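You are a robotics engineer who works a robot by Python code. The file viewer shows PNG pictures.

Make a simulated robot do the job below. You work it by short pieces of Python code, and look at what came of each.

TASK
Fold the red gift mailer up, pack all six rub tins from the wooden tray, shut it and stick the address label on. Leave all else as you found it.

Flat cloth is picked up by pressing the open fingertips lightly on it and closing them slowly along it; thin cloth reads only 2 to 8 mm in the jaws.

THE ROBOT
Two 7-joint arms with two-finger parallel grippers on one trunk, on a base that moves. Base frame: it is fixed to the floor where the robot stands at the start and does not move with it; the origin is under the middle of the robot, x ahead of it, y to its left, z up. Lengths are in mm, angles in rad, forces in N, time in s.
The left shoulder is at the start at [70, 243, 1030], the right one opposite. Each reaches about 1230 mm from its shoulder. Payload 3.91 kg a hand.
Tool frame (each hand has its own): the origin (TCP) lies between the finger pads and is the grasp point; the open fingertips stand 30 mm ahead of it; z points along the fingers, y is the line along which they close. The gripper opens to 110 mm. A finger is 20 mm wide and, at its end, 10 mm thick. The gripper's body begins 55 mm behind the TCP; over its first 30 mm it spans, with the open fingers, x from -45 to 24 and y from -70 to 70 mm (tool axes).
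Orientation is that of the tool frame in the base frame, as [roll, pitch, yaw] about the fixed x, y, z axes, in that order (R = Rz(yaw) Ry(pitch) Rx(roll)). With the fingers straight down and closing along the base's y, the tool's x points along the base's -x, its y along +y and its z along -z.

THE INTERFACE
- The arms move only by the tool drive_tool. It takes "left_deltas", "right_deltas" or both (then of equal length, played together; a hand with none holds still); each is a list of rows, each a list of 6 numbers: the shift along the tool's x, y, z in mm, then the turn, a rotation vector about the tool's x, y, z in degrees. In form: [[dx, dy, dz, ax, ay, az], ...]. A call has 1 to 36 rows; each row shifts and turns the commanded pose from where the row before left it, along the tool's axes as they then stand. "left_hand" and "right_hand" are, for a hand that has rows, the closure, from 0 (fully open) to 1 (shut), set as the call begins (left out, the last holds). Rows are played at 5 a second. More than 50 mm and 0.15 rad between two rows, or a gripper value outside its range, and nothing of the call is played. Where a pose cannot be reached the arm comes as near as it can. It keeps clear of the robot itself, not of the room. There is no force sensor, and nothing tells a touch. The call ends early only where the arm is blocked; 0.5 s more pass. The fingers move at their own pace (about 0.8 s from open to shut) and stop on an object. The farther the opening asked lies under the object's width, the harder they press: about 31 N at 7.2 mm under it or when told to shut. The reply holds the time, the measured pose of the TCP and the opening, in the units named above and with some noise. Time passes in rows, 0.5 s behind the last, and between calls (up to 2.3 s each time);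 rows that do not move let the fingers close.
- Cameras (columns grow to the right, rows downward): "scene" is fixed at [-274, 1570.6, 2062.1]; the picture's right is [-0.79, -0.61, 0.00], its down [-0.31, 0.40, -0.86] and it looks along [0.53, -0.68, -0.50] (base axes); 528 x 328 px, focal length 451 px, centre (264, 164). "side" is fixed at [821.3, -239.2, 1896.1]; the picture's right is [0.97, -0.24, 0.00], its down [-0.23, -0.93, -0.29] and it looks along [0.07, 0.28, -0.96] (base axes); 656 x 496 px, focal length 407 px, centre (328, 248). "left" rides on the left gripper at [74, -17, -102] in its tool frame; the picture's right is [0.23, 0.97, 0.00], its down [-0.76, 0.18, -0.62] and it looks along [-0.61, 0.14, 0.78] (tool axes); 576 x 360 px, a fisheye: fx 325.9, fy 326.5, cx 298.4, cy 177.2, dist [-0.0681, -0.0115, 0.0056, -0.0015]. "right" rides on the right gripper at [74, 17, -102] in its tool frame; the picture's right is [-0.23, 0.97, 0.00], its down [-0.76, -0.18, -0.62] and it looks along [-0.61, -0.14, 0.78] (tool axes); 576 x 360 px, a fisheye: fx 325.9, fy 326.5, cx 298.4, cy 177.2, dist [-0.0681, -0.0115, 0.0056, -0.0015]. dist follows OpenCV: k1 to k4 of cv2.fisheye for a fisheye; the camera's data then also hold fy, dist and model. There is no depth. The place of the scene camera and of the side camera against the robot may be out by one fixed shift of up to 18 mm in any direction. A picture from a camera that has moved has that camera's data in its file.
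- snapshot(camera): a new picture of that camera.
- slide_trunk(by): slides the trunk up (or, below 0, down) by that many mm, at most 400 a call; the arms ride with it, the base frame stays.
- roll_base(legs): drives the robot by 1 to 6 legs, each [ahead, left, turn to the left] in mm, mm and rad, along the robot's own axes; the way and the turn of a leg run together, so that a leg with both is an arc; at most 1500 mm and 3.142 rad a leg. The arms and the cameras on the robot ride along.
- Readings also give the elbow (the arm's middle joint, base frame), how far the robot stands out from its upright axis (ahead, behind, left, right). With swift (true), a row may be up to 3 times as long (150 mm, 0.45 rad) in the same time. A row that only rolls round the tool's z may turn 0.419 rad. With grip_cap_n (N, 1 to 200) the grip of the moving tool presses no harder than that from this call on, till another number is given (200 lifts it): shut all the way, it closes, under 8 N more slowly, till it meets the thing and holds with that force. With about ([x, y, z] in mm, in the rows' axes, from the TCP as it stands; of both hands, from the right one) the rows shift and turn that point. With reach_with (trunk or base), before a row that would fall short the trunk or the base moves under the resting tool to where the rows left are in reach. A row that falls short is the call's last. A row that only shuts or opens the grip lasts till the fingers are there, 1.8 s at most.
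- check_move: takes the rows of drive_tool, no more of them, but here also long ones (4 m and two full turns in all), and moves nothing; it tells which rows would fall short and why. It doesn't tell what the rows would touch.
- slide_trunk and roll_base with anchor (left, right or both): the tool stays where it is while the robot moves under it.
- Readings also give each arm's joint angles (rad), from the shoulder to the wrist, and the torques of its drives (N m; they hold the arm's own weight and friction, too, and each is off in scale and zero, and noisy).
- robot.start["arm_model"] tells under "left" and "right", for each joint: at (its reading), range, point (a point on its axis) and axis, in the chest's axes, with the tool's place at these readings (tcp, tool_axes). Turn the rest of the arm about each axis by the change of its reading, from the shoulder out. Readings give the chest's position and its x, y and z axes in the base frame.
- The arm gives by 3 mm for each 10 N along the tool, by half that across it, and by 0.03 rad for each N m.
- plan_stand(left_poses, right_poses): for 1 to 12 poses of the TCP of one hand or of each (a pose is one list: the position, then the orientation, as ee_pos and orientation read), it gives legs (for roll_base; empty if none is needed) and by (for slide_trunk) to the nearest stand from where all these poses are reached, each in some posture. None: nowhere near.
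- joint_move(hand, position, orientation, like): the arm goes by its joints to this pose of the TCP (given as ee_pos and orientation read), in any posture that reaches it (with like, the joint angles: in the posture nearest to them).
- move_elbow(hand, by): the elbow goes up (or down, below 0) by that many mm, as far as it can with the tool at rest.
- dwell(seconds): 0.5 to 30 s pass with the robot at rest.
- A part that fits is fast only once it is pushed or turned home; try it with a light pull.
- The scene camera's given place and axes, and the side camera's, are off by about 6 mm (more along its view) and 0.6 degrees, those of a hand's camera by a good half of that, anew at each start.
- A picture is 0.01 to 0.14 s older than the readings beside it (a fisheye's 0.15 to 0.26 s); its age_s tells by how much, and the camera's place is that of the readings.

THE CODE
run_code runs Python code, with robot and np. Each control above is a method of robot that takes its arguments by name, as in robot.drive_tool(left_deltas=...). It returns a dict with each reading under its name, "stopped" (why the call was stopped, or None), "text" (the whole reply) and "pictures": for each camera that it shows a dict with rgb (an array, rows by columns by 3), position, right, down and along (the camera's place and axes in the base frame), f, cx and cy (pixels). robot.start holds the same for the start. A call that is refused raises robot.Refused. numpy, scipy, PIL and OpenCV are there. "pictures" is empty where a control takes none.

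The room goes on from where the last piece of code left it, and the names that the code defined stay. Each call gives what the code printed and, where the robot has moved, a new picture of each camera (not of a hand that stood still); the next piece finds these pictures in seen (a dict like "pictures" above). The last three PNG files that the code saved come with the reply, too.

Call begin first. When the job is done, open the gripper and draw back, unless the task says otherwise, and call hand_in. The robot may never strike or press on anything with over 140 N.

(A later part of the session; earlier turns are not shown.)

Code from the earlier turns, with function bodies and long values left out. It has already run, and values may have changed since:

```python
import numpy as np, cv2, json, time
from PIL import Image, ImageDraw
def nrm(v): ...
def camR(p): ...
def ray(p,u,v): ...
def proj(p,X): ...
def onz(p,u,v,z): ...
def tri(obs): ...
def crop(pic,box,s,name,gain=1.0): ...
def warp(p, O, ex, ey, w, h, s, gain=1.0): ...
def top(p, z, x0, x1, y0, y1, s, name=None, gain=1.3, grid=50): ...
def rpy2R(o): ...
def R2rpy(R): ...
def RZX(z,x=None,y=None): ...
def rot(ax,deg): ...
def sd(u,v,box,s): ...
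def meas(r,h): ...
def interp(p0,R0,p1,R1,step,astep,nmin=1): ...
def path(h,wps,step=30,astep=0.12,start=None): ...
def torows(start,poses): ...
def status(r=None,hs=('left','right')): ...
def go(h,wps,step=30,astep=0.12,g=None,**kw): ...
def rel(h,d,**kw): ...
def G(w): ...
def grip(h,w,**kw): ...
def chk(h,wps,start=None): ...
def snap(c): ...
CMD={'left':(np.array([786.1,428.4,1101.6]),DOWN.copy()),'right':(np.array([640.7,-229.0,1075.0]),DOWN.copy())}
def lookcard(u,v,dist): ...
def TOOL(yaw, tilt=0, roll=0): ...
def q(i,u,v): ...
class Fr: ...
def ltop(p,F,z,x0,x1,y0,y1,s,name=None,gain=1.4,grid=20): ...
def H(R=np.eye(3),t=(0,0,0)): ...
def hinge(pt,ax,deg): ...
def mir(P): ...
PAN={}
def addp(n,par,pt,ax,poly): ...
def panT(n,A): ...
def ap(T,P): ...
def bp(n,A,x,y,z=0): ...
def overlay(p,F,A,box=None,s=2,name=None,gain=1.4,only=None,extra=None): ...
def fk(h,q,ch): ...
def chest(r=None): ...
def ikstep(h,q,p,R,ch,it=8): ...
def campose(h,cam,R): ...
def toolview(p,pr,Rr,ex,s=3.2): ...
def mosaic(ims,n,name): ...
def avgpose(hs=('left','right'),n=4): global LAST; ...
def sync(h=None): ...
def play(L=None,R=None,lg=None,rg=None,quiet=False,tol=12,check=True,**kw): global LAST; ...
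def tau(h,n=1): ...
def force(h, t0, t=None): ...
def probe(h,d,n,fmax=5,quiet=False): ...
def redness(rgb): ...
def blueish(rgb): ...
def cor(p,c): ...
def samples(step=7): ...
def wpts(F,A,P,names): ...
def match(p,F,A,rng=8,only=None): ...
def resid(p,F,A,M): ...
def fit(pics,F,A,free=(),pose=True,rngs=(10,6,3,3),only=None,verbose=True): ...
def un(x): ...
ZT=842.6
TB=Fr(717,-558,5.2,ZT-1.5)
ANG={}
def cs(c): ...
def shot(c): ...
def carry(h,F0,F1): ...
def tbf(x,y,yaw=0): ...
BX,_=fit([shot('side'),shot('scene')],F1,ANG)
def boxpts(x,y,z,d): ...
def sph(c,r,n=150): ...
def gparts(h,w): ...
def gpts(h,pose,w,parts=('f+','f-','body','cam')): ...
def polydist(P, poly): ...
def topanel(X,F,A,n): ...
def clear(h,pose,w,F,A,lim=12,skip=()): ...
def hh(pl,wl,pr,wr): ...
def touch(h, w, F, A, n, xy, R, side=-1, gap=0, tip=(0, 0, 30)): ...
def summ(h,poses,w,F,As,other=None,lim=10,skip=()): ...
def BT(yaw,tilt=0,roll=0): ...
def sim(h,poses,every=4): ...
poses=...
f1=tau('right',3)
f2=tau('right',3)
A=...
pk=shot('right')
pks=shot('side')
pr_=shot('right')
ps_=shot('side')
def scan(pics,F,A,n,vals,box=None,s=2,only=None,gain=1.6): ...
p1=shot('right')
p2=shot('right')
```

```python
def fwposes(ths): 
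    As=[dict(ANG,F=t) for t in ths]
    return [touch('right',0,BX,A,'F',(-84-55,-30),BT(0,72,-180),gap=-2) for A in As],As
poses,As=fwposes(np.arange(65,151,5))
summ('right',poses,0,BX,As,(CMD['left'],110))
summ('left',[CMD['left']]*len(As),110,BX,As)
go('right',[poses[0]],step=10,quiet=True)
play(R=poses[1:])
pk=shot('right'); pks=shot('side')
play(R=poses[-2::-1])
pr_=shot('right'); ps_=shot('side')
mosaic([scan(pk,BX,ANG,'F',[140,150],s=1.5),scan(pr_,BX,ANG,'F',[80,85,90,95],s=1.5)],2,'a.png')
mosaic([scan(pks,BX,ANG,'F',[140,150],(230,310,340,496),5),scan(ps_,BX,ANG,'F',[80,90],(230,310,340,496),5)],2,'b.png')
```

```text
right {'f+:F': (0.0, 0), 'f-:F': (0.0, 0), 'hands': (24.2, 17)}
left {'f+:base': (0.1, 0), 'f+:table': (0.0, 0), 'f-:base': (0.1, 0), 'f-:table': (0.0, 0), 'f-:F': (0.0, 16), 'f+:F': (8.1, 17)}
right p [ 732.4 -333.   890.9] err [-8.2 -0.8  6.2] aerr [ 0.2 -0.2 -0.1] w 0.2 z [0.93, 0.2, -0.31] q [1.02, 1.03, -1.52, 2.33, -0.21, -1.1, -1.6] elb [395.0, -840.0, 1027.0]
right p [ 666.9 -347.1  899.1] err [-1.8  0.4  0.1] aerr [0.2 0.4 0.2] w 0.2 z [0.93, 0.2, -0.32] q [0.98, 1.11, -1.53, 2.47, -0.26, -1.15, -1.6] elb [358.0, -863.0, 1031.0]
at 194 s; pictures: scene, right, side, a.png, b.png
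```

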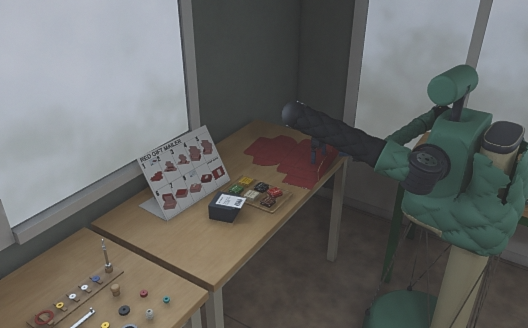

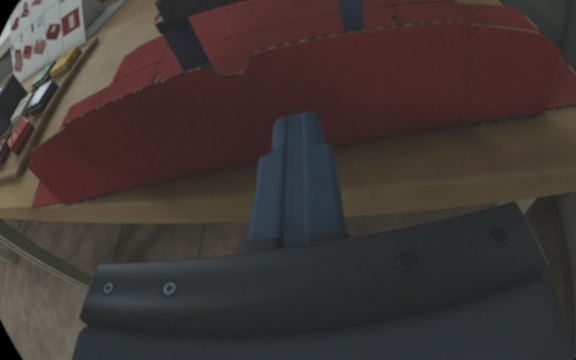

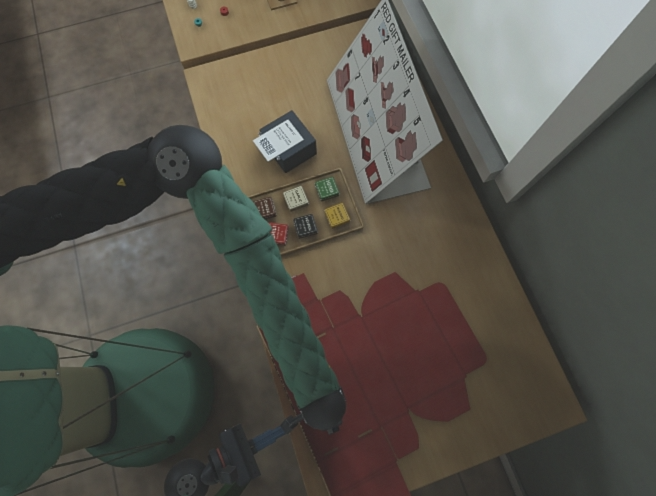

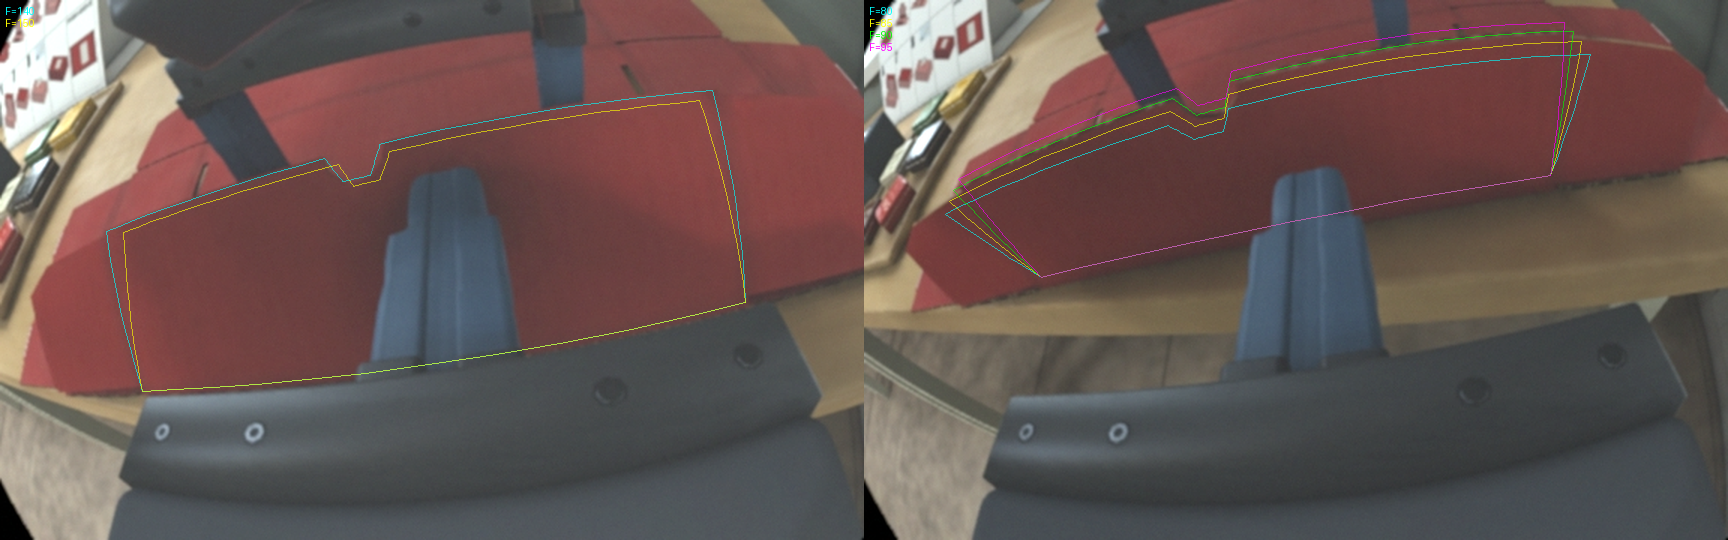

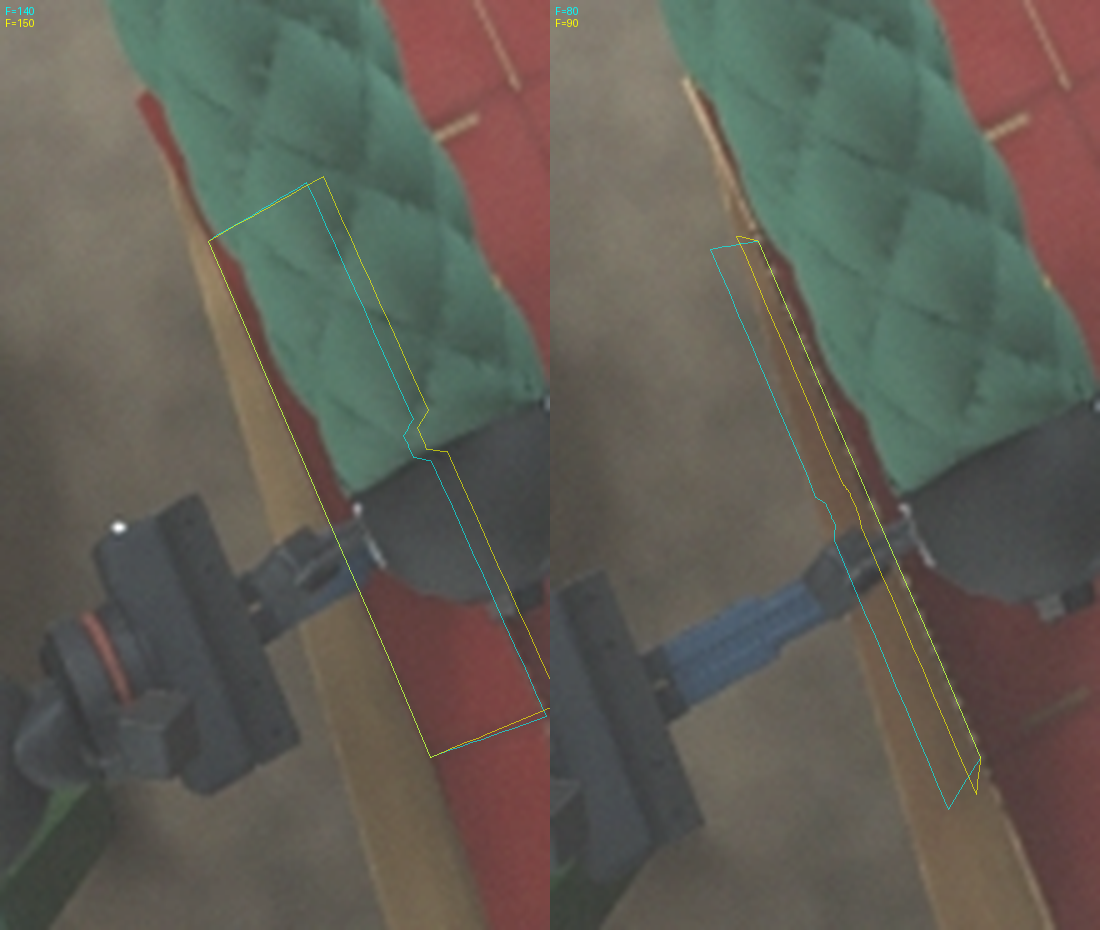

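```python
ANG['F']=91
go('right',[(CMD['right'][0]+BX.d(-10,-40,10),None),(np.array([650,-480,1000.]),TOOL(150,-15)),(np.array([760,-620,1030.]),TOOL(150,-5))],step=25)
rel('left',[0,0,100],step=15,quiet=True)
BX,_=fit([shot('side'),shot('left'),shot('scene')],BX,ANG)
go('left',[(BX.w(-85,50,140),BT(-90))],g=G(30))
pl_=shot('left')
BX,_=fit([shot('side'),pl_],BX,ANG)
scan(pl_,BX,ANG,'F',[90],s=2,only=['F','base','eFL','eFR']).save('a.png')
```

```text
right p [ 760.1 -619.7 1027.9] err [ 0.1  0.3 -2.1] aerr [0.  0.4 0.4] w 0.2 z [0.07, -0.04, -1.0] q [1.34, 1.25, -1.22, 1.96, 1.46, -1.68, -1.94] elb [333.0, -897.0, 1155.0]
fit [ 800.6 -288.7   12. ] {} n [133, 121, 255] med 0.25
left p [ 706.2 -256.5  982.8] err [-0.9  1.   0.2] aerr [-0.  -0.4  0.2] w 30.4 z [0.01, -0.0, -1.0] q [1.87, 0.3, -1.92, 1.92, 1.75, -1.24, 0.17] elb [639.0, 222.0, 1333.0]
fit [ 796.1 -287.2   11.1] {} n [129, 99] med 0.5
at 203 s; pictures: scene, right, left, side, a.png
```

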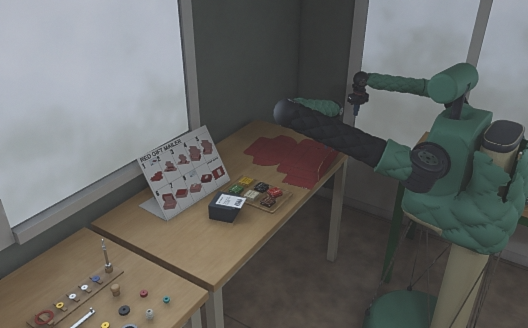

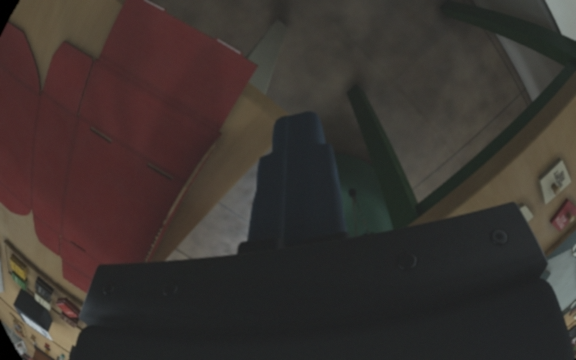

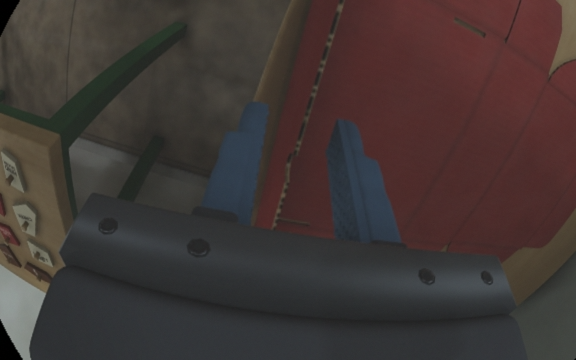

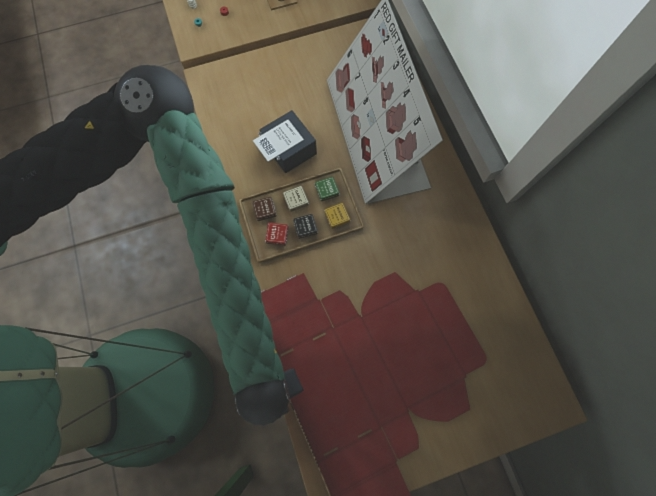

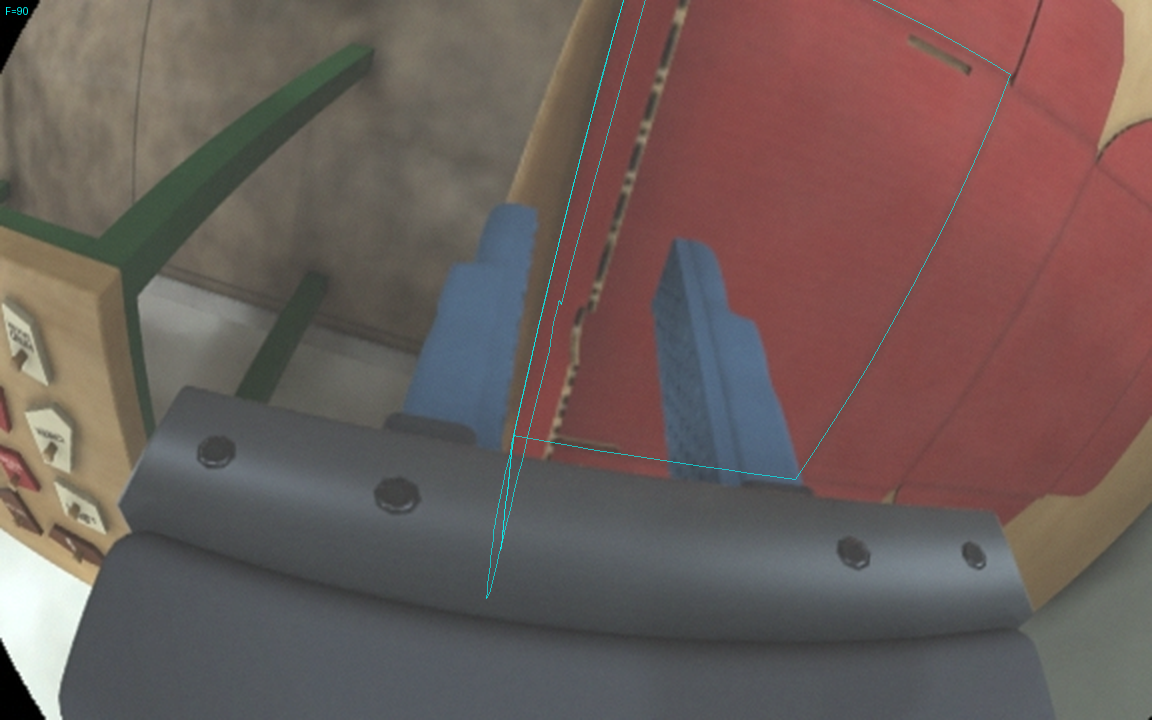

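```python
BX=Fr(800.7,-288.7,12.05,ZT)
robot.dwell(seconds=0.5)
pl_=shot('left')
fit([shot('side'),shot('scene')],BX,ANG);fit([pl_],BX,ANG)
scan(pl_,BX,ANG,'F',[90,95],s=2,only=['F','base','eFL','eFR']).save('a.png')
```

```text
fit [ 800.  -288.8   12. ] {} n [137, 222] med 0.25
fit [ 798.3 -288.5   12. ] {} n [100] med 0.24
at 204 s; pictures: scene, side, a.png
```

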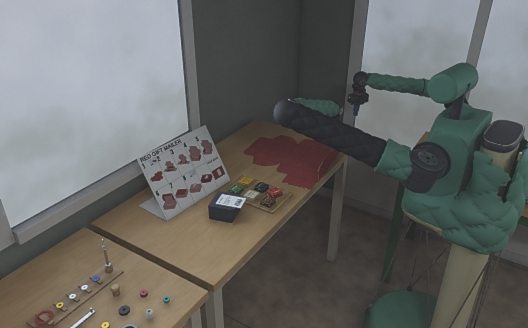

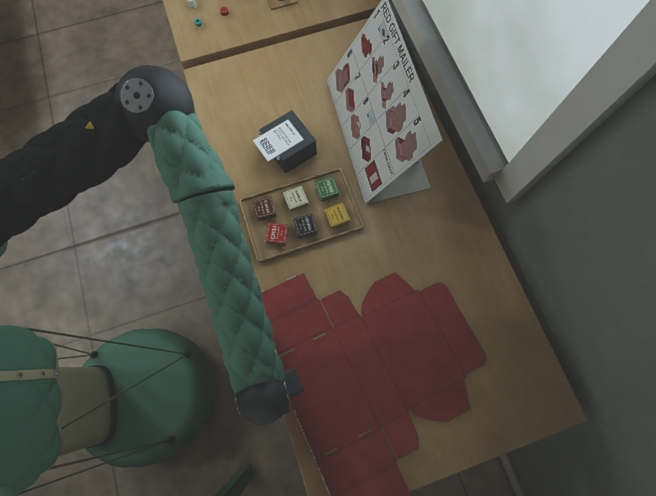

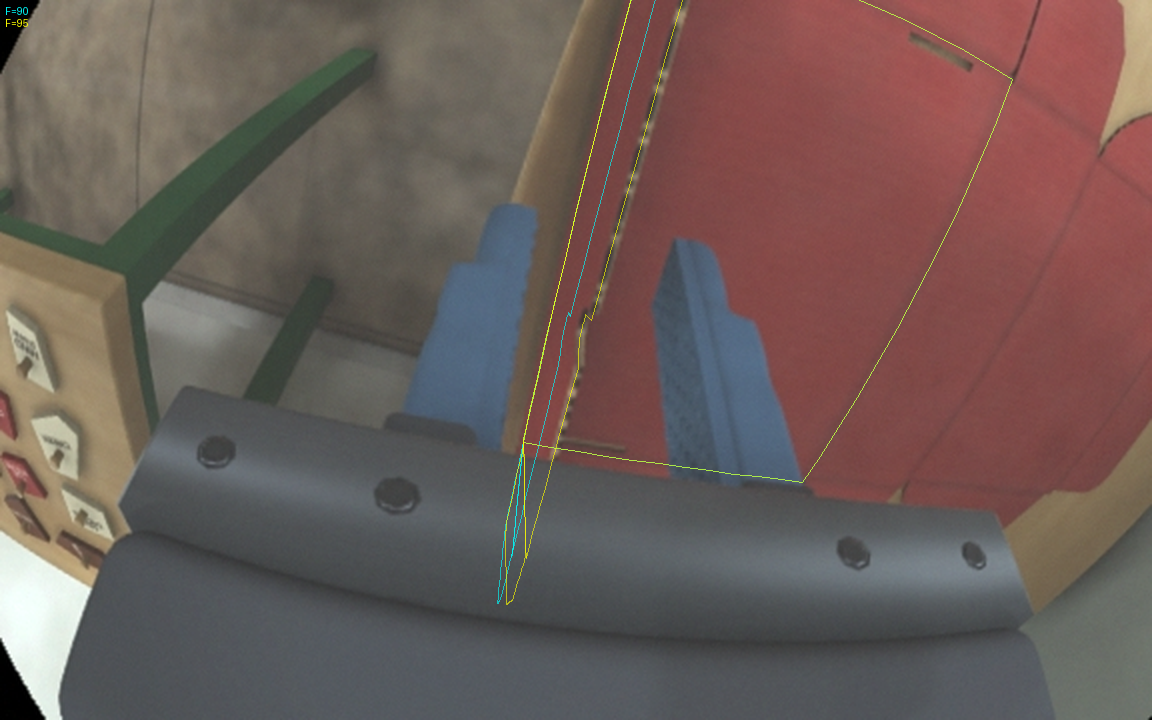

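```python
BX=Fr(800.2,-288.7,12.05,ZT); ANG['F']=94
go('right',[(np.array([800,-720,1080.]),None)])
go('left',[(BX.w(-83.5,50,72),BT(-90))],step=12)
grip('left',0,grip_cap_n=20)
F1=tbf(108,152,-8)
go('left',[carry('left',BX,F1)],step=8,astep=0.025)
BX,_=fit([shot('side'),shot('scene')],F1,dict(ANG,F=90))
print(TB.l(BX.o),BX.yaw,F1.o,F1.yaw)
overlay(shot('side'),BX,ANG,(230,250,560,496),3.5,'a.png');
```

```text
right p [ 801.4 -720.8 1080.7] err [ 1.4 -0.8  0.7] aerr [0.1 0.4 0.4] w 0.2 z [0.07, -0.04, -1.0] q [1.39, 1.26, -1.17, 1.75, 1.48, -1.76, -2.16] elb [328.0, -897.0, 1164.0]
left p [ 707.8 -257.8  913.7] err [-0.3 -0.6 -0.9] aerr [-0.1 -0.3  0.3] w 30.4 z [0.0, -0.0, -1.0] q [1.8, 0.29, -1.97, 1.9, 1.67, -1.18, 0.2] elb [650.0, 210.0, 1292.0]
left p [ 708.8 -257.7  913.7] err [ 0.7 -0.5 -0.9] aerr [0.2 0.  0.2] w 2.7 z [-0.0, 0.0, -1.0] q [1.8, 0.29, -1.97, 1.9, 1.68, -1.19, 0.19] elb [650.0, 213.0, 1293.0]
left p [ 731.6 -342.2  914. ] err [ 1.8  0.6 -0.6] aerr [ 0.2 -0.2  0.2] w 2.8 z [0.0, 0.0, -1.0] q [1.76, 0.14, -1.92, 1.73, 1.71, -1.22, -0.08] elb [665.0, 130.0, 1278.0]
fit [ 813.1 -394.9   -2.5] {} n [78, 57] med 0.25
[110.5 153.7   1.5] -2.4891747325482703 [ 810.8 -396.8  842.6] -2.8
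at 211 s; pictures: scene, right, left, side, a.png
```

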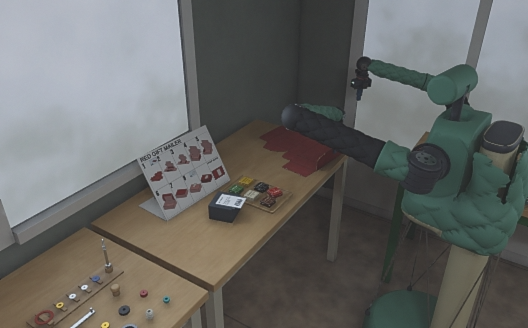

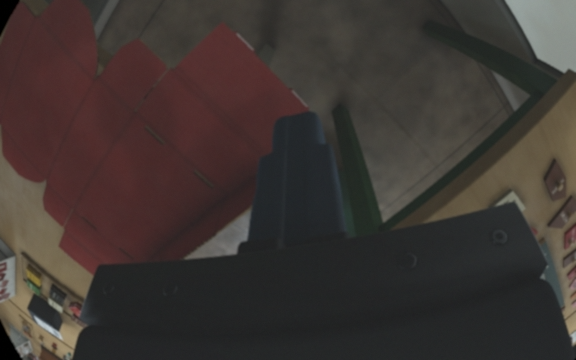

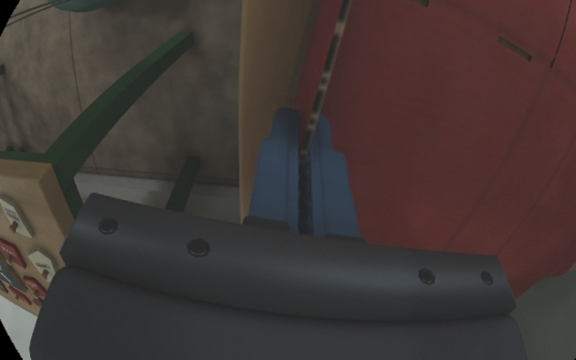

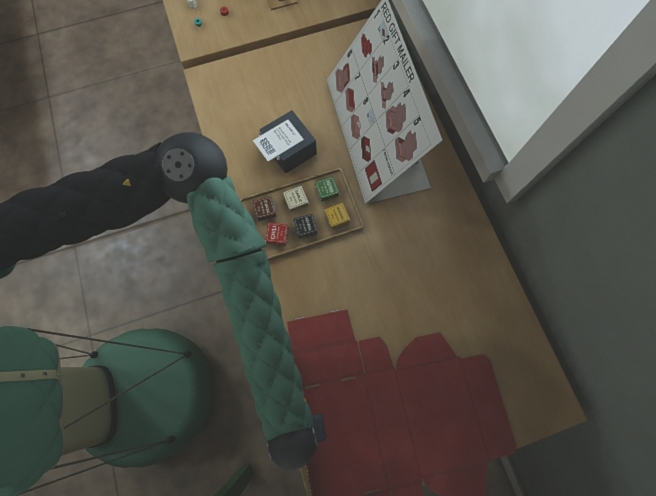

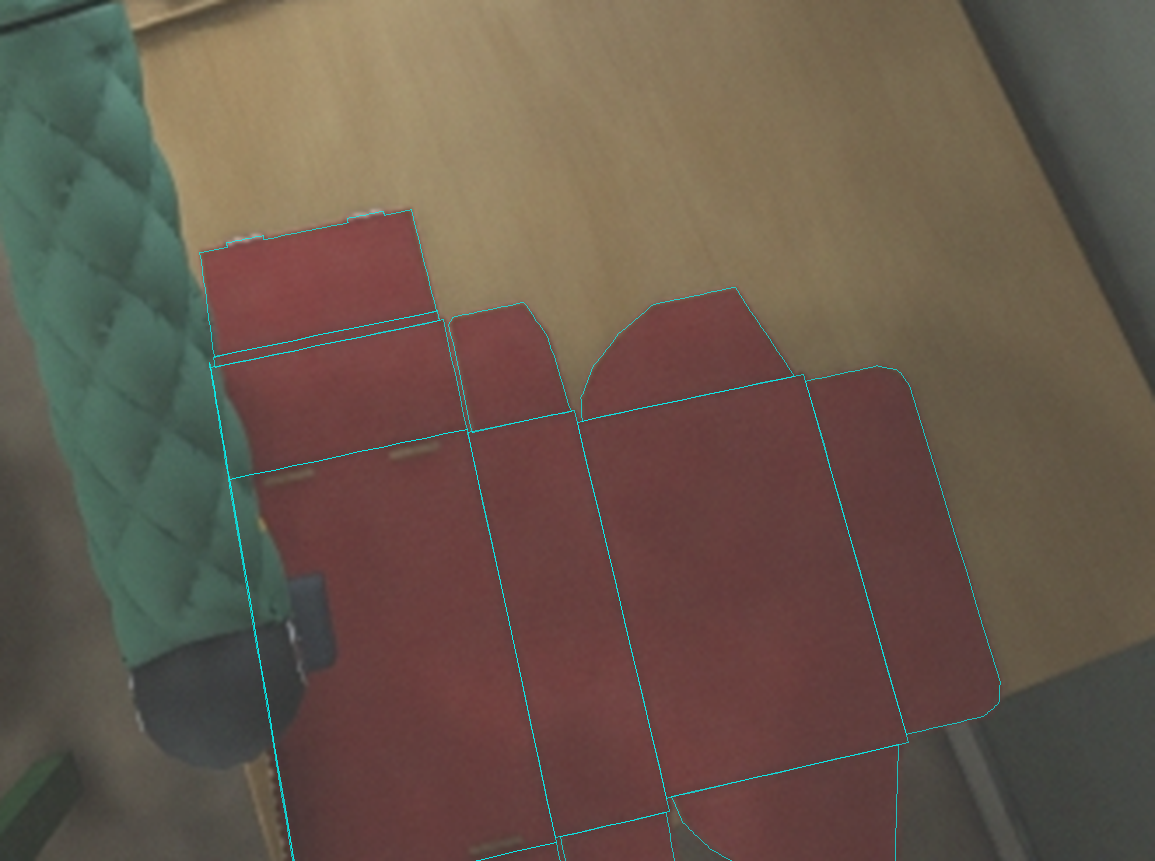

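```python
lib6=open('lib6.py').read().replace("abs(P[:,2]+.75)-.75","abs(P[:,2]+1.5)-1.5").replace("(1.5 if side<0 else 0)","(3 if side<0 else 0)")
open('lib6.py','w').write(lib6); exec(lib6)
TB=Fr(717,-558,5.2,ZT-3)
def shot(c):
    if c in('left','right'): robot.dwell(seconds=0.5)
    return cor(snap(c),c)
def safe(out,ok=(),lim=4):
    bad={k:v for k,v in out.items() if v[0]<(lim if k!='hands' else 15) and not any(k.startswith(o[0]) and k.endswith(':'+o[1]) for o in ok)}
    if bad: raise RuntimeError('clearance '+str(bad))
grip('left',30,grip_cap_n=200)
rel('left',[0,0,90],step=15,quiet=True)
go('left',[(np.array([700,-370,1020.]),BT(0))],g=0)
go('right',[(np.array([780,-700,1080.]),TOOL(90,30,-90))])
LAST=robot.roll_base(legs=[[110,0,0]]); print(LAST['text'][-260:]); sync()
BX,_=fit([shot('side'),shot('left'),shot('right')],BX,ANG)
status()
```

```text
left p [ 731.7 -343.9  913.8] err [ 1.9 -1.1 -0.8] aerr [ 0.2 -0.2  0.2] w 29.8 z [0.0, 0.0, -1.0] q [1.76, 0.14, -1.92, 1.73, 1.71, -1.22, -0.09] elb [664.0, 130.0, 1278.0]
left p [ 700.1 -370.  1019.2] err [ 0.1  0.  -0.8] aerr [ 0.3 -0.2  0. ] w 109.9 z [0.0, 0.0, -1.0] q [2.0, 0.08, -1.96, 1.76, 1.94, -1.18, 1.48] elb [632.0, 96.0, 1396.0]
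right p [ 781.6 -698.6 1079.7] err [ 1.6  1.4 -0.3] aerr [-0.1  0.1  0.3] w 0.2 z [-0.0, 0.5, -0.87] q [1.26, 1.32, -1.07, 1.67, 2.0, -1.59, -2.76] elb [294.0, -909.0, 1154.0]
4]
trunk travel left (down, up): [-633.0, 307.0]
robot x, y, heading: [168.1, -151.8, -0.0]
stands out: [823.0, 270.0, 325.0, 845.0]
chest position: [182.1, -158.5, 1187.1]
chest axes: [[1.0, 0.0006, -0.0097], [-0.0005, 1.0, 0.0054], [0.0097, -0.0054, 0.9999]]
fit [ 814.2 -395.2   -2.6] {} n [80, 109, 83] med 0.49
left p [ 811.  -369.4 1019.1] err [ 0.1  0.1 -0.1] aerr [-0.  0.  0.] w 109.9 z [0.0, 0.0, -1.0] q [1.99, 0.08, -1.96, 1.76, 1.94, -1.18, 1.48] elb [741.0, 102.0, 1396.0]
right p [ 891.1 -699.  1078.8] err [ 0.2  0.1 -0.1] aerr [-0.  0. -0.] w 0.2 z [-0.01, 0.5, -0.87] q [1.26, 1.31, -1.07, 1.67, 2.0, -1.59, -2.77] elb [407.0, -910.0, 1153.0]
at 224 s; pictures: scene, right, left, side
```

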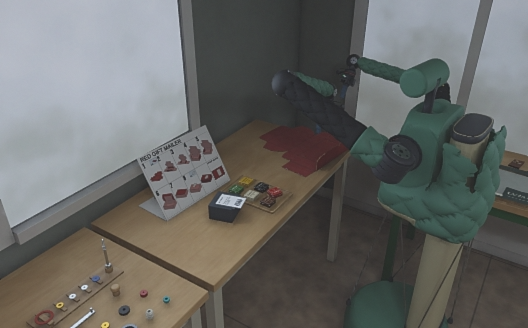

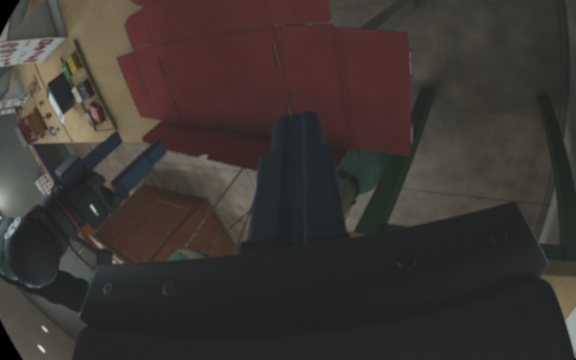

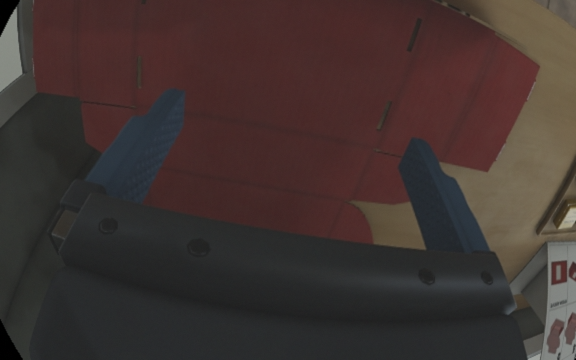

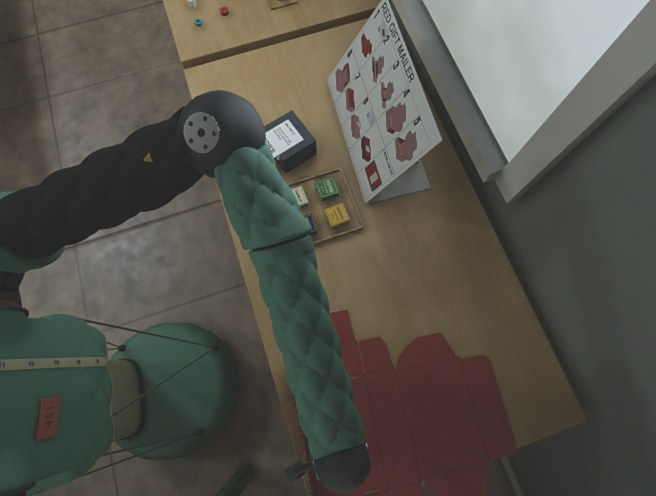

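```python
BX=Fr(813.6,-395.0,-2.55,ZT)
def tipat(P,R): return np.array(P,float)-R[:,2]*30,R
def lowtip(h,w,P,R,dz=0):
    p,_=tipat(P,R); X=gpts(h,(p,R),w,('f+','f-')); return p+[0,0,P[2]-X[:,2].min()+dz],R
hl=lowtip('left',110,BX.w(5,-30,0),BT(0,12),6)
safe(summ('left',[hl],110,BX,ANG),ok=[('f','base'),('f','table')])
go('left',[(hl[0]+[0,0,60],hl[1])],quiet=True); go('left',[hl],step=15,quiet=True)
probe('left',[0,0,-1.5],10,fmax=10)
ths=np.arange(0,101,4); As=[dict(ANG,B=t) for t in ths]
Rr=BT(90,88,180)
poses=[touch('right',0,BX,A,'DR',(84+np.interp(t,[0,15,50],[135,130,100]),np.interp(t,[0,12],[-137,-134])),Rr) for t,A in zip(ths,As)]
summ('right',poses,0,BX,As,(CMD['left'],110)); summ('left',[CMD['left']]*len(As),110,BX,As)
pre=(poses[0][0]+BX.d(0,-65,-8),Rr)
wps=[(np.array([930,-690,1060.]),BT(90,30,20)),(np.array([960,-680,1030.]),BT(90,40,130)),(pre[0]+[0,-10,80],BT(90,65,180)),pre]
summ('right',path('right',wps),0,BX,ANG,(CMD['left'],110)); chk('right',wps)
sim('right',path('right',wps)+poses,8);
```

```text
left {'f+:base': (6.0, 0), 'f+:table': (9.0, 0), 'f-:base': (6.0, 0), 'f-:table': (9.0, 0)}
[ 811.  -424.9  878.5] [ 2.   0.8 -1.4] F [-0.6  0.7  1.5]
[ 811.  -424.9  877. ] [ 0.4  1.4 -1.2] F [-0.5  0.4  0.9]
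[ 811.  -424.9  875.5] [0.6 1.5 0.9] F [0.4 1.  0.2]
[ 811.  -424.9  874. ] [0.6 1.5 1.1] F [ 0.8  0.4 -0.7]
[ 811.  -424.9  872.5] [0.4 1.  2.4] F [1.2 0.5 2.1]
[ 811.  -424.9  871. ] [0.4 1.  3.8] F [-0.2  0.7 10.4]
right {'f+:DR': (0.0, 0), 'f-:DR': (0.0, 1), 'hands': (77.6, 25), 'f-:table': (8.2, 3), 'f+:table': (9.4, 3)}
left {'f+:base': (0.0, 0), 'f+:table': (0.0, 0), 'f-:base': (0.0, 0), 'f-:table': (0.0, 0)}
right {'hands': (221.4, 37)}
right every row is in reach
0 [1.27, 1.29, -1.08, 1.64, 1.99, -1.6, -2.65] 0 0 elb [ 418. -913. 1145.] wr [ 895. -793. 1242.]
8 [1.31, 1.27, -1.15, 1.61, 1.99, -1.56, -1.75] 0 0 elb [ 431. -908. 1147.] wr [ 910. -791. 1233.]
16 [1.35, 1.25, -1.21, 1.58, 1.98, -1.53, -0.83] 0 0 elb [ 445. -903. 1151.] wr [ 926. -785. 1225.]
24 [1.37, 1.22, -1.27, 1.51, 2.08, -1.52, 0.01] 0 0 elb [ 461. -896. 1150.] wr [ 948. -794. 1202.]
32 [1.39, 1.21, -1.34, 1.48, 2.16, -1.43, 0.86] 0 0 elb [ 464. -895. 1151.] wr [ 955. -802. 1178.]
40 [1.25, 1.09, -1.39, 1.25, 2.51, -1.35, 1.36] 0 0 elb [ 514. -862. 1100.] wr [1007. -818. 1026.]
48 [0.92, 0.91, -1.14, 1.13, 2.85, -1.35, 1.32] 0 0 elb [ 536. -807.  980.] wr [1016. -760.  844.]
56 [0.91, 1.01, -1.1, 1.31, 2.86, -1.28, 1.39] 0 0 elb [ 500. -842. 1004.] wr [ 983. -757.  902.]
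64 [0.84, 1.11, -1.02, 1.49, 2.86, -1.21, 1.43] 0 0 elb [ 454. -871. 1019.] wr [ 934. -755.  937.]
72 [0.71, 1.2, -0.9, 1.64, 2.86, -1.16, 1.44] 0 0 elb [ 405. -894. 1027.] wr [ 879. -752.  951.]
at 231 s; pictures: scene, left, side
```

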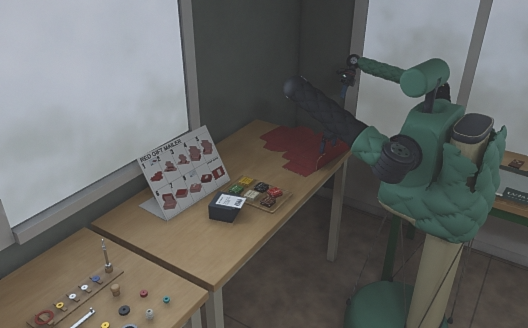

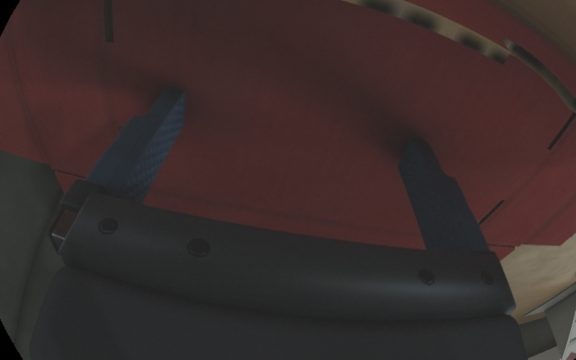

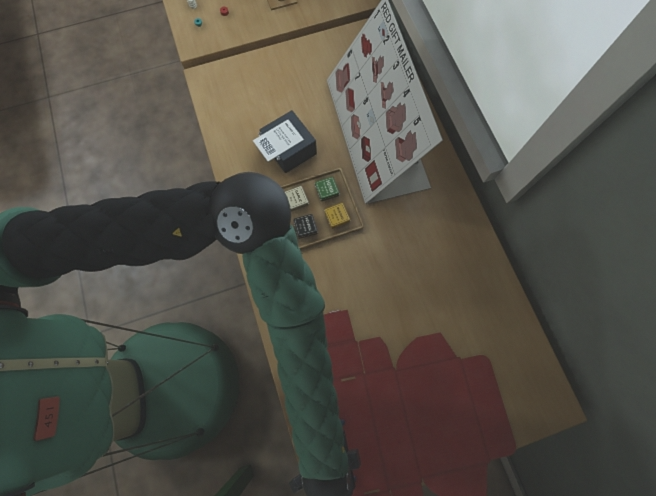

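```python
poses=[touch('right',0,BX,A,'DR',(84+np.interp(t,[0,15,50],[135,130,102]),np.interp(t,[0,12],[-140,-134])),BT(90,np.interp(t,[0,30,70],[80,78,66]),180)) for t,A in zip(ths,As)]
safe(summ('right',poses,0,BX,As,(CMD['left'],110)),ok=[('f','DR')])
pre=(poses[0][0]+BX.d(0,-60,-8),poses[0][1])
wps=[(np.array([930,-690,1060.]),BT(90,30,20)),(np.array([960,-680,1030.]),BT(90,40,130)),(pre[0]+[0,-10,80],BT(90,65,180)),pre]
safe(summ('right',path('right',wps),0,BX,ANG,(CMD['left'],110)))
go('right',wps[:3]); go('right',[pre],step=15)
overlay(shot('right'),BX,ANG,s=2,name='a.png',gain=1.8,extra=[[TB.w(0,0,0),TB.w(680,0,0)]]);
```

```text
right {'f+:DR': (0.0, 0), 'f-:DR': (0.0, 2), 'hands': (78.2, 25), 'f-:table': (8.5, 3), 'f+:table': (9.9, 3)}
right {'hands': (220.6, 37)}
right p [1022.5 -643.4  899.3] err [0.3 0.7 0.6] aerr [-0.   0.1  0.1] w 0.2 z [0.04, 0.91, -0.42] q [1.2, 1.07, -1.36, 1.23, 2.6, -1.32, 1.49] elb [515.0, -850.0, 1083.0]
right p [1024.  -633.3  817.1] err [ 1.8  0.8 -1.6] aerr [ 0.  -0.2  0.1] w 0.2 z [0.04, 0.98, -0.17] q [0.8, 0.9, -0.84, 1.08, 2.54, -1.46, 1.43] elb [513.0, -802.0, 946.0]
at 243 s; pictures: scene, right, side, a.png
```

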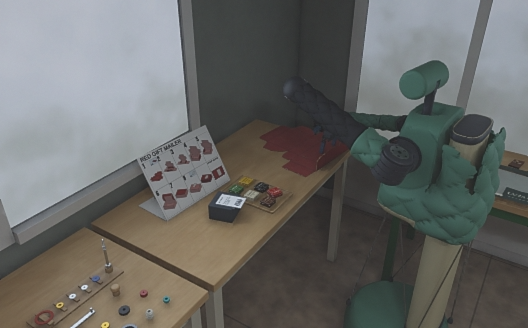

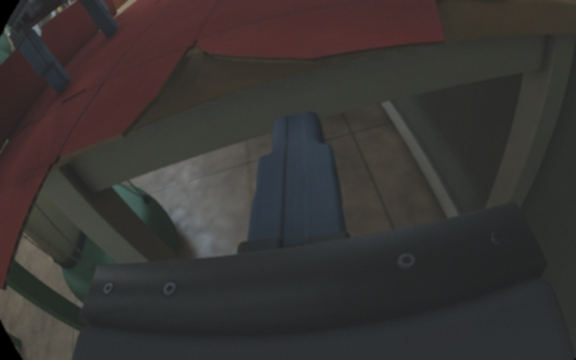

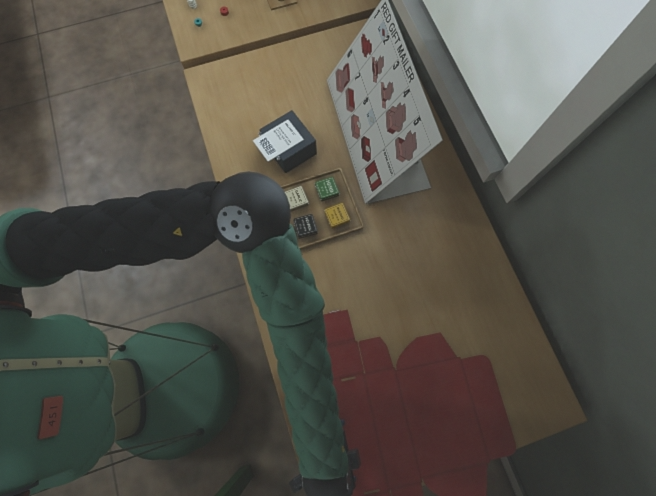

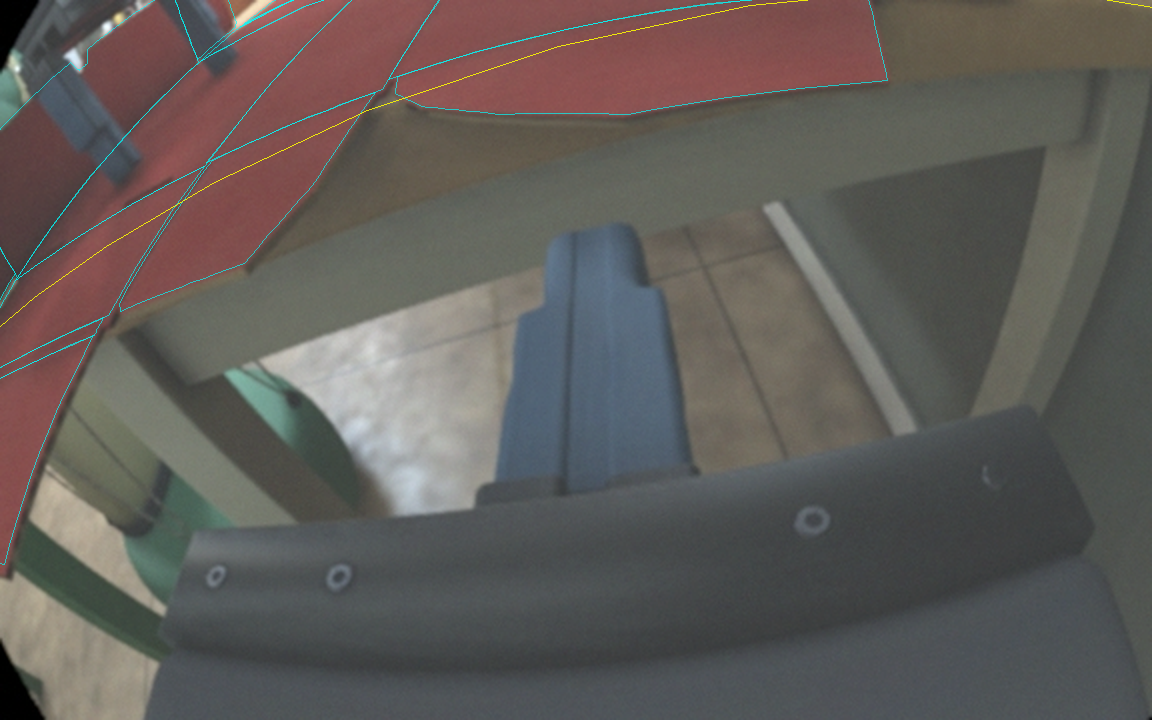

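```python
go('right',[(poses[0][0]+[0,0,-6],poses[0][1])],step=12,quiet=True)
play(R=poses[:11])
A=dict(ANG,B=40)
ps_=shot('side'); pc_=shot('scene'); pr_=shot('right')
_,A=fit([ps_,pc_],BX,A,free=['B','lid'],pose=False)
overlay(pr_,BX,A,s=2,name='a.png',gain=1.8)
mosaic([overlay(ps_,BX,A,(280,280,540,496),3.3),overlay(pc_,BX,A,(245,90,365,190),7.15).resize((858,712))],2,'b.png')
```

```text
right p [ 992.2 -565.1  900.7] err [ 1.   0.9 -0.4] aerr [-0.1 -0.2 -0.4] w 0.2 z [0.05, 0.96, -0.26] q [0.81, 1.01, -0.84, 1.41, 2.49, -1.27, 1.63] elb [482.0, -837.0, 984.0]
fit [ 813.6 -395.    -2.6] {'B': 28.6, 'lid': 9.0} n [91, 104] med 0.25
at 247 s; pictures: scene, right, side, a.png, b.png
```

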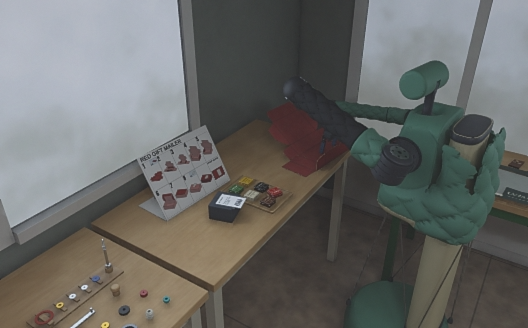

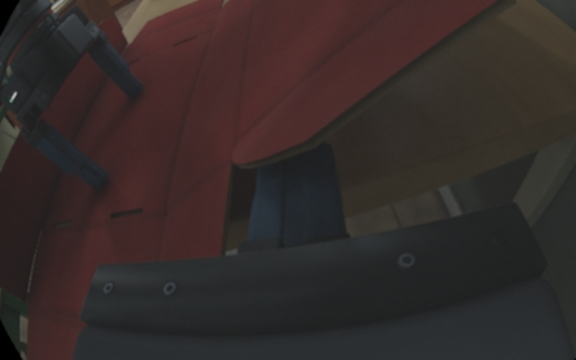

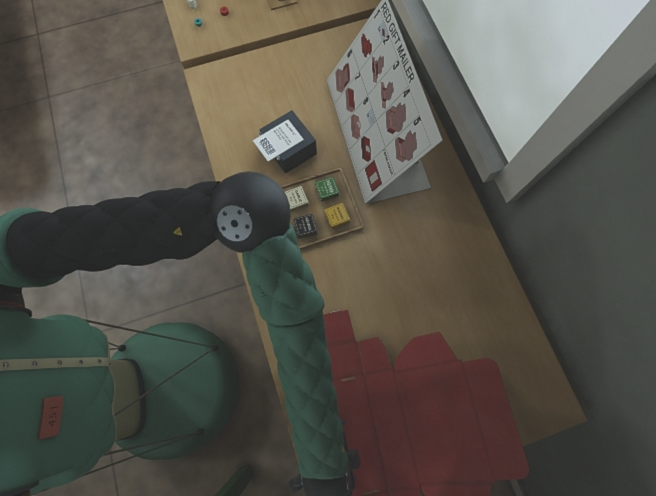

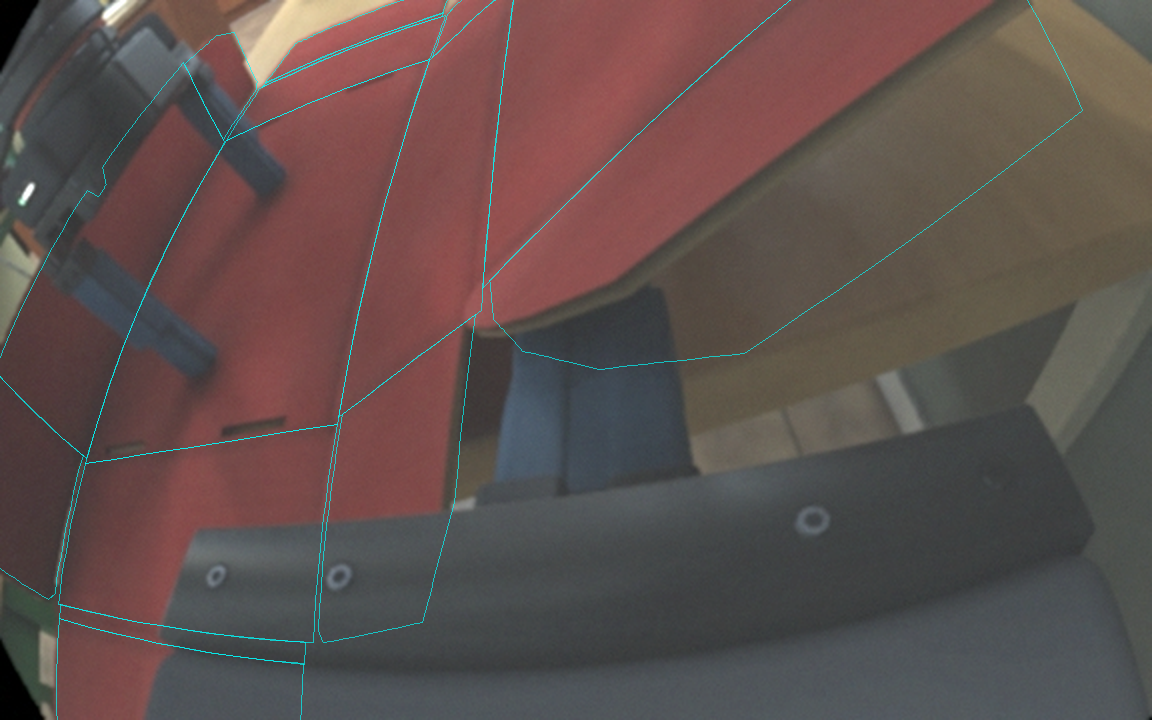

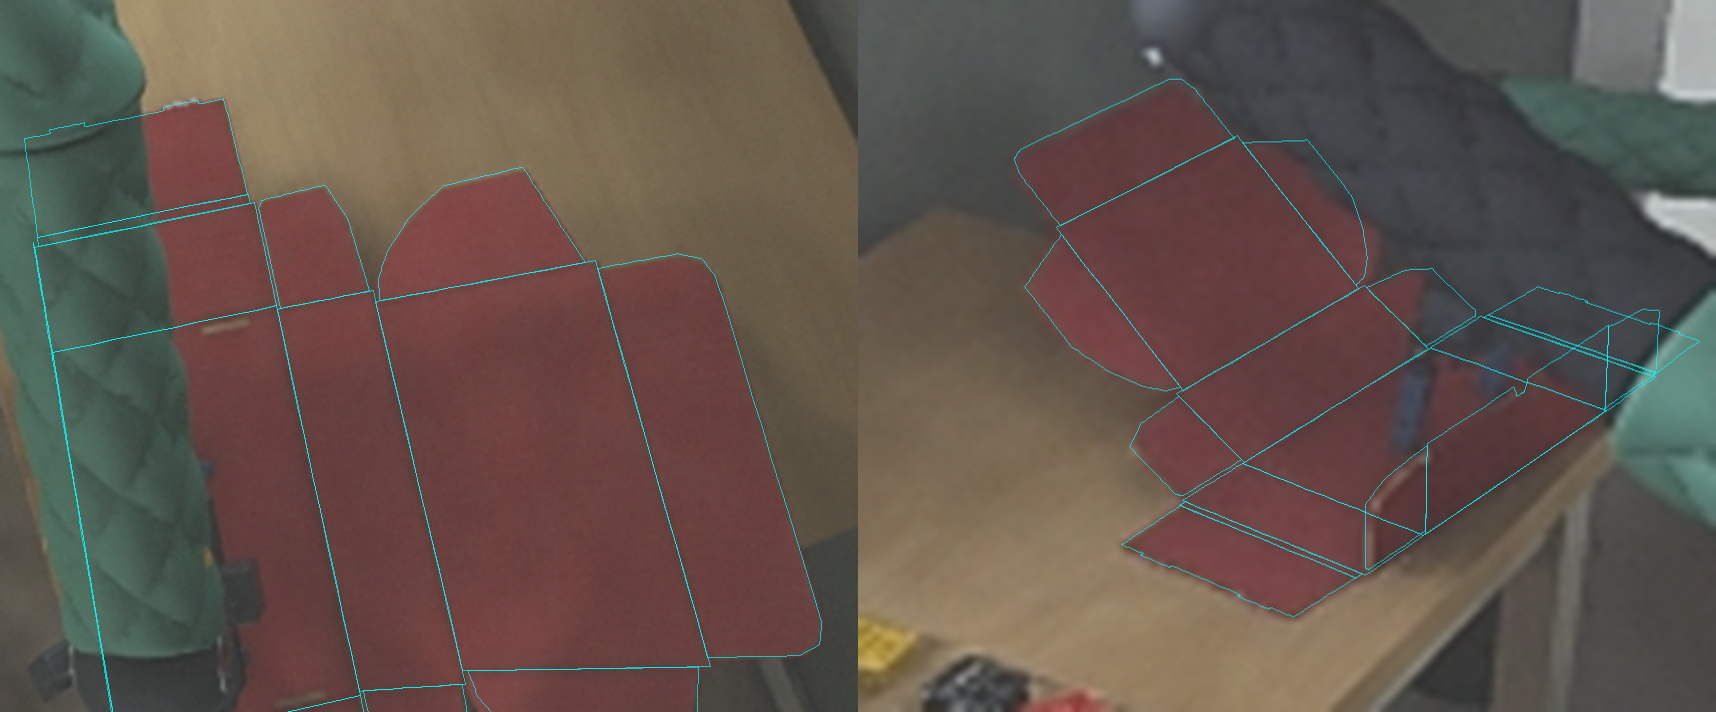

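```python
def lerp(t,ks,vs): return float(np.interp(t,ks,vs))
ths=np.arange(32,101,3.); As=[dict(ANG,B=t,lid=lerp(t,[32,60],[7,3]),DR=lerp(t,[32,44],[30,15])) for t in ths]
def wallpose(t,A,r,y,R,gap=0):
    return touch('right',0,BX,A,'lid' if r>82 else 'B',(84+r,y),R,gap=gap)
poses=[wallpose(t,A,lerp(t,[32,44,56,72],[106,98,92,66]),lerp(t,[32,44,70],[-122,-102,-95]),BT(lerp(t,[32,44,70],[100,120,125]),lerp(t,[32,50,90],[78,76,66]),180)) for t,A in zip(ths,As)]
for t,p,A in list(zip(ths,poses,As))[::2]: print(t,BX.l(p[0]+p[1][:,2]*30),clear('right',p,0,BX,A))
print(BX.l(CMD['right'][0]+CMD['right'][1][:,2]*30))
summ('right',poses,0,BX,As,(CMD['left'],110)); summ('left',[CMD['left']]*len(As),110,BX,As)
print(robot.check_move(right_deltas=torows(CMD['right'],path('right',poses[:1])+poses[1:]))['text'])
sim('right',poses,4);
```

```text
32.0 [ 176.7 -122.    53.1] {'f+:lid': 0.0, 'f+:DR': 0.0, 'f-:lid': 0.5, 'f-:DR': 0.0}
38.0 [ 174.5 -112.    52.6] {'f+:lid': 6.5, 'f+:DR': 7.7, 'f-:lid': 0.0, 'f-:DR': 0.9}
44.0 [ 165.8 -102.    58.5] {'f+:lid': 6.6, 'f+:DR': 11.6, 'f-:lid': 0.0, 'f-:DR': 4.0, 'body:DR': 10.9, 'cam:DR': 8.5}
50.0 [ 157.5 -100.4   64. ] {'f+:lid': 7.0, 'f-:lid': 0.0, 'f-:DR': 5.3, 'body:DR': 11.9}
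56.0 [148.8 -98.8  68.5] {'f+:lid': 7.3, 'f-:B': 11.9, 'f-:lid': 0.0, 'f-:DR': 6.6, 'body:DR': 11.7}
62.0 [136.9 -97.2  66. ] {'f+:lid': 7.6, 'f-:B': 6.0, 'f-:lid': 0.0, 'f-:DR': 8.3}
68.0 [124.6 -95.5  61.8] {'f+:B': 7.5, 'f+:lid': 6.5, 'f-:B': 0.0, 'f-:lid': 0.0, 'f-:DR': 9.0}
74.0 [116.9 -95.   59.2] {'f+:B': 7.9, 'f+:lid': 8.2, 'f-:B': 0.0, 'f-:lid': 2.9, 'f-:DR': 10.9}
80.0 [110.  -95.   62.4] {'f+:B': 8.1, 'f+:lid': 8.3, 'f-:B': 0.0, 'f-:lid': 2.4}
86.0 [102.6 -95.   64.9] {'f+:B': 8.2, 'f+:lid': 8.3, 'f-:B': 0.0, 'f-:lid': 1.7}
92.0 [ 94.9 -95.   66.4] {'f+:B': 8.2, 'f+:lid': 8.3, 'f-:B': 0.0, 'f-:lid': 1.2}
98.0 [ 86.6 -95.   67. ] {'f+:B': 7.9, 'f+:lid': 8.0, 'f-:B': 0.0, 'f-:lid': 0.1}
[ 185.  -134.    50.8]
right {'f+:lid': (0.0, 0), 'f+:DR': (0.0, 0), 'f-:lid': (0.0, 1), 'f-:DR': (0.0, 0), 'hands': (66.4, 22), 'cam:DR': (8.5, 4), 'f-:B': (0.0, 11), 'f+:B': (7.5, 12)}
left {'f+:base': (0.0, 0), 'f+:table': (0.0, 0), 'f-:base': (0.0, 0), 'f-:table': (0.0, 0)}
every row is in reach
0 [0.85, 0.93, -0.86, 1.3, 2.51, -1.47, 1.57] 0 0 elb [ 519. -816.  966.] wr [1013. -738.  941.]
4 [0.97, 0.81, -0.93, 1.16, 2.46, -1.82, 1.5] 0 0 elb [ 579. -771.  971.] wr [1073. -694.  952.]
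8 [0.97, 0.84, -0.94, 1.23, 2.44, -1.82, 1.52] 0 0 elb [ 572. -781.  978.] wr [1063. -684.  970.]
12 [0.96, 0.87, -0.95, 1.3, 2.41, -1.81, 1.51] 0 0 elb [ 559. -793.  980.] wr [1045. -673.  974.]
16 [0.95, 0.9, -0.96, 1.37, 2.38, -1.79, 1.52] 0 0 elb [ 548. -805.  986.] wr [1029. -668.  986.]
20 [0.95, 0.93, -0.96, 1.43, 2.35, -1.76, 1.53] 0 0 elb [ 535. -817.  992.] wr [1012. -664.  998.]
22 [0.94, 0.95, -0.95, 1.46, 2.36, -1.75, 1.54] 0 0 elb [ 529. -822.  993.] wr [1004. -663.  999.]
at 247 s; pictures: scene, side
```

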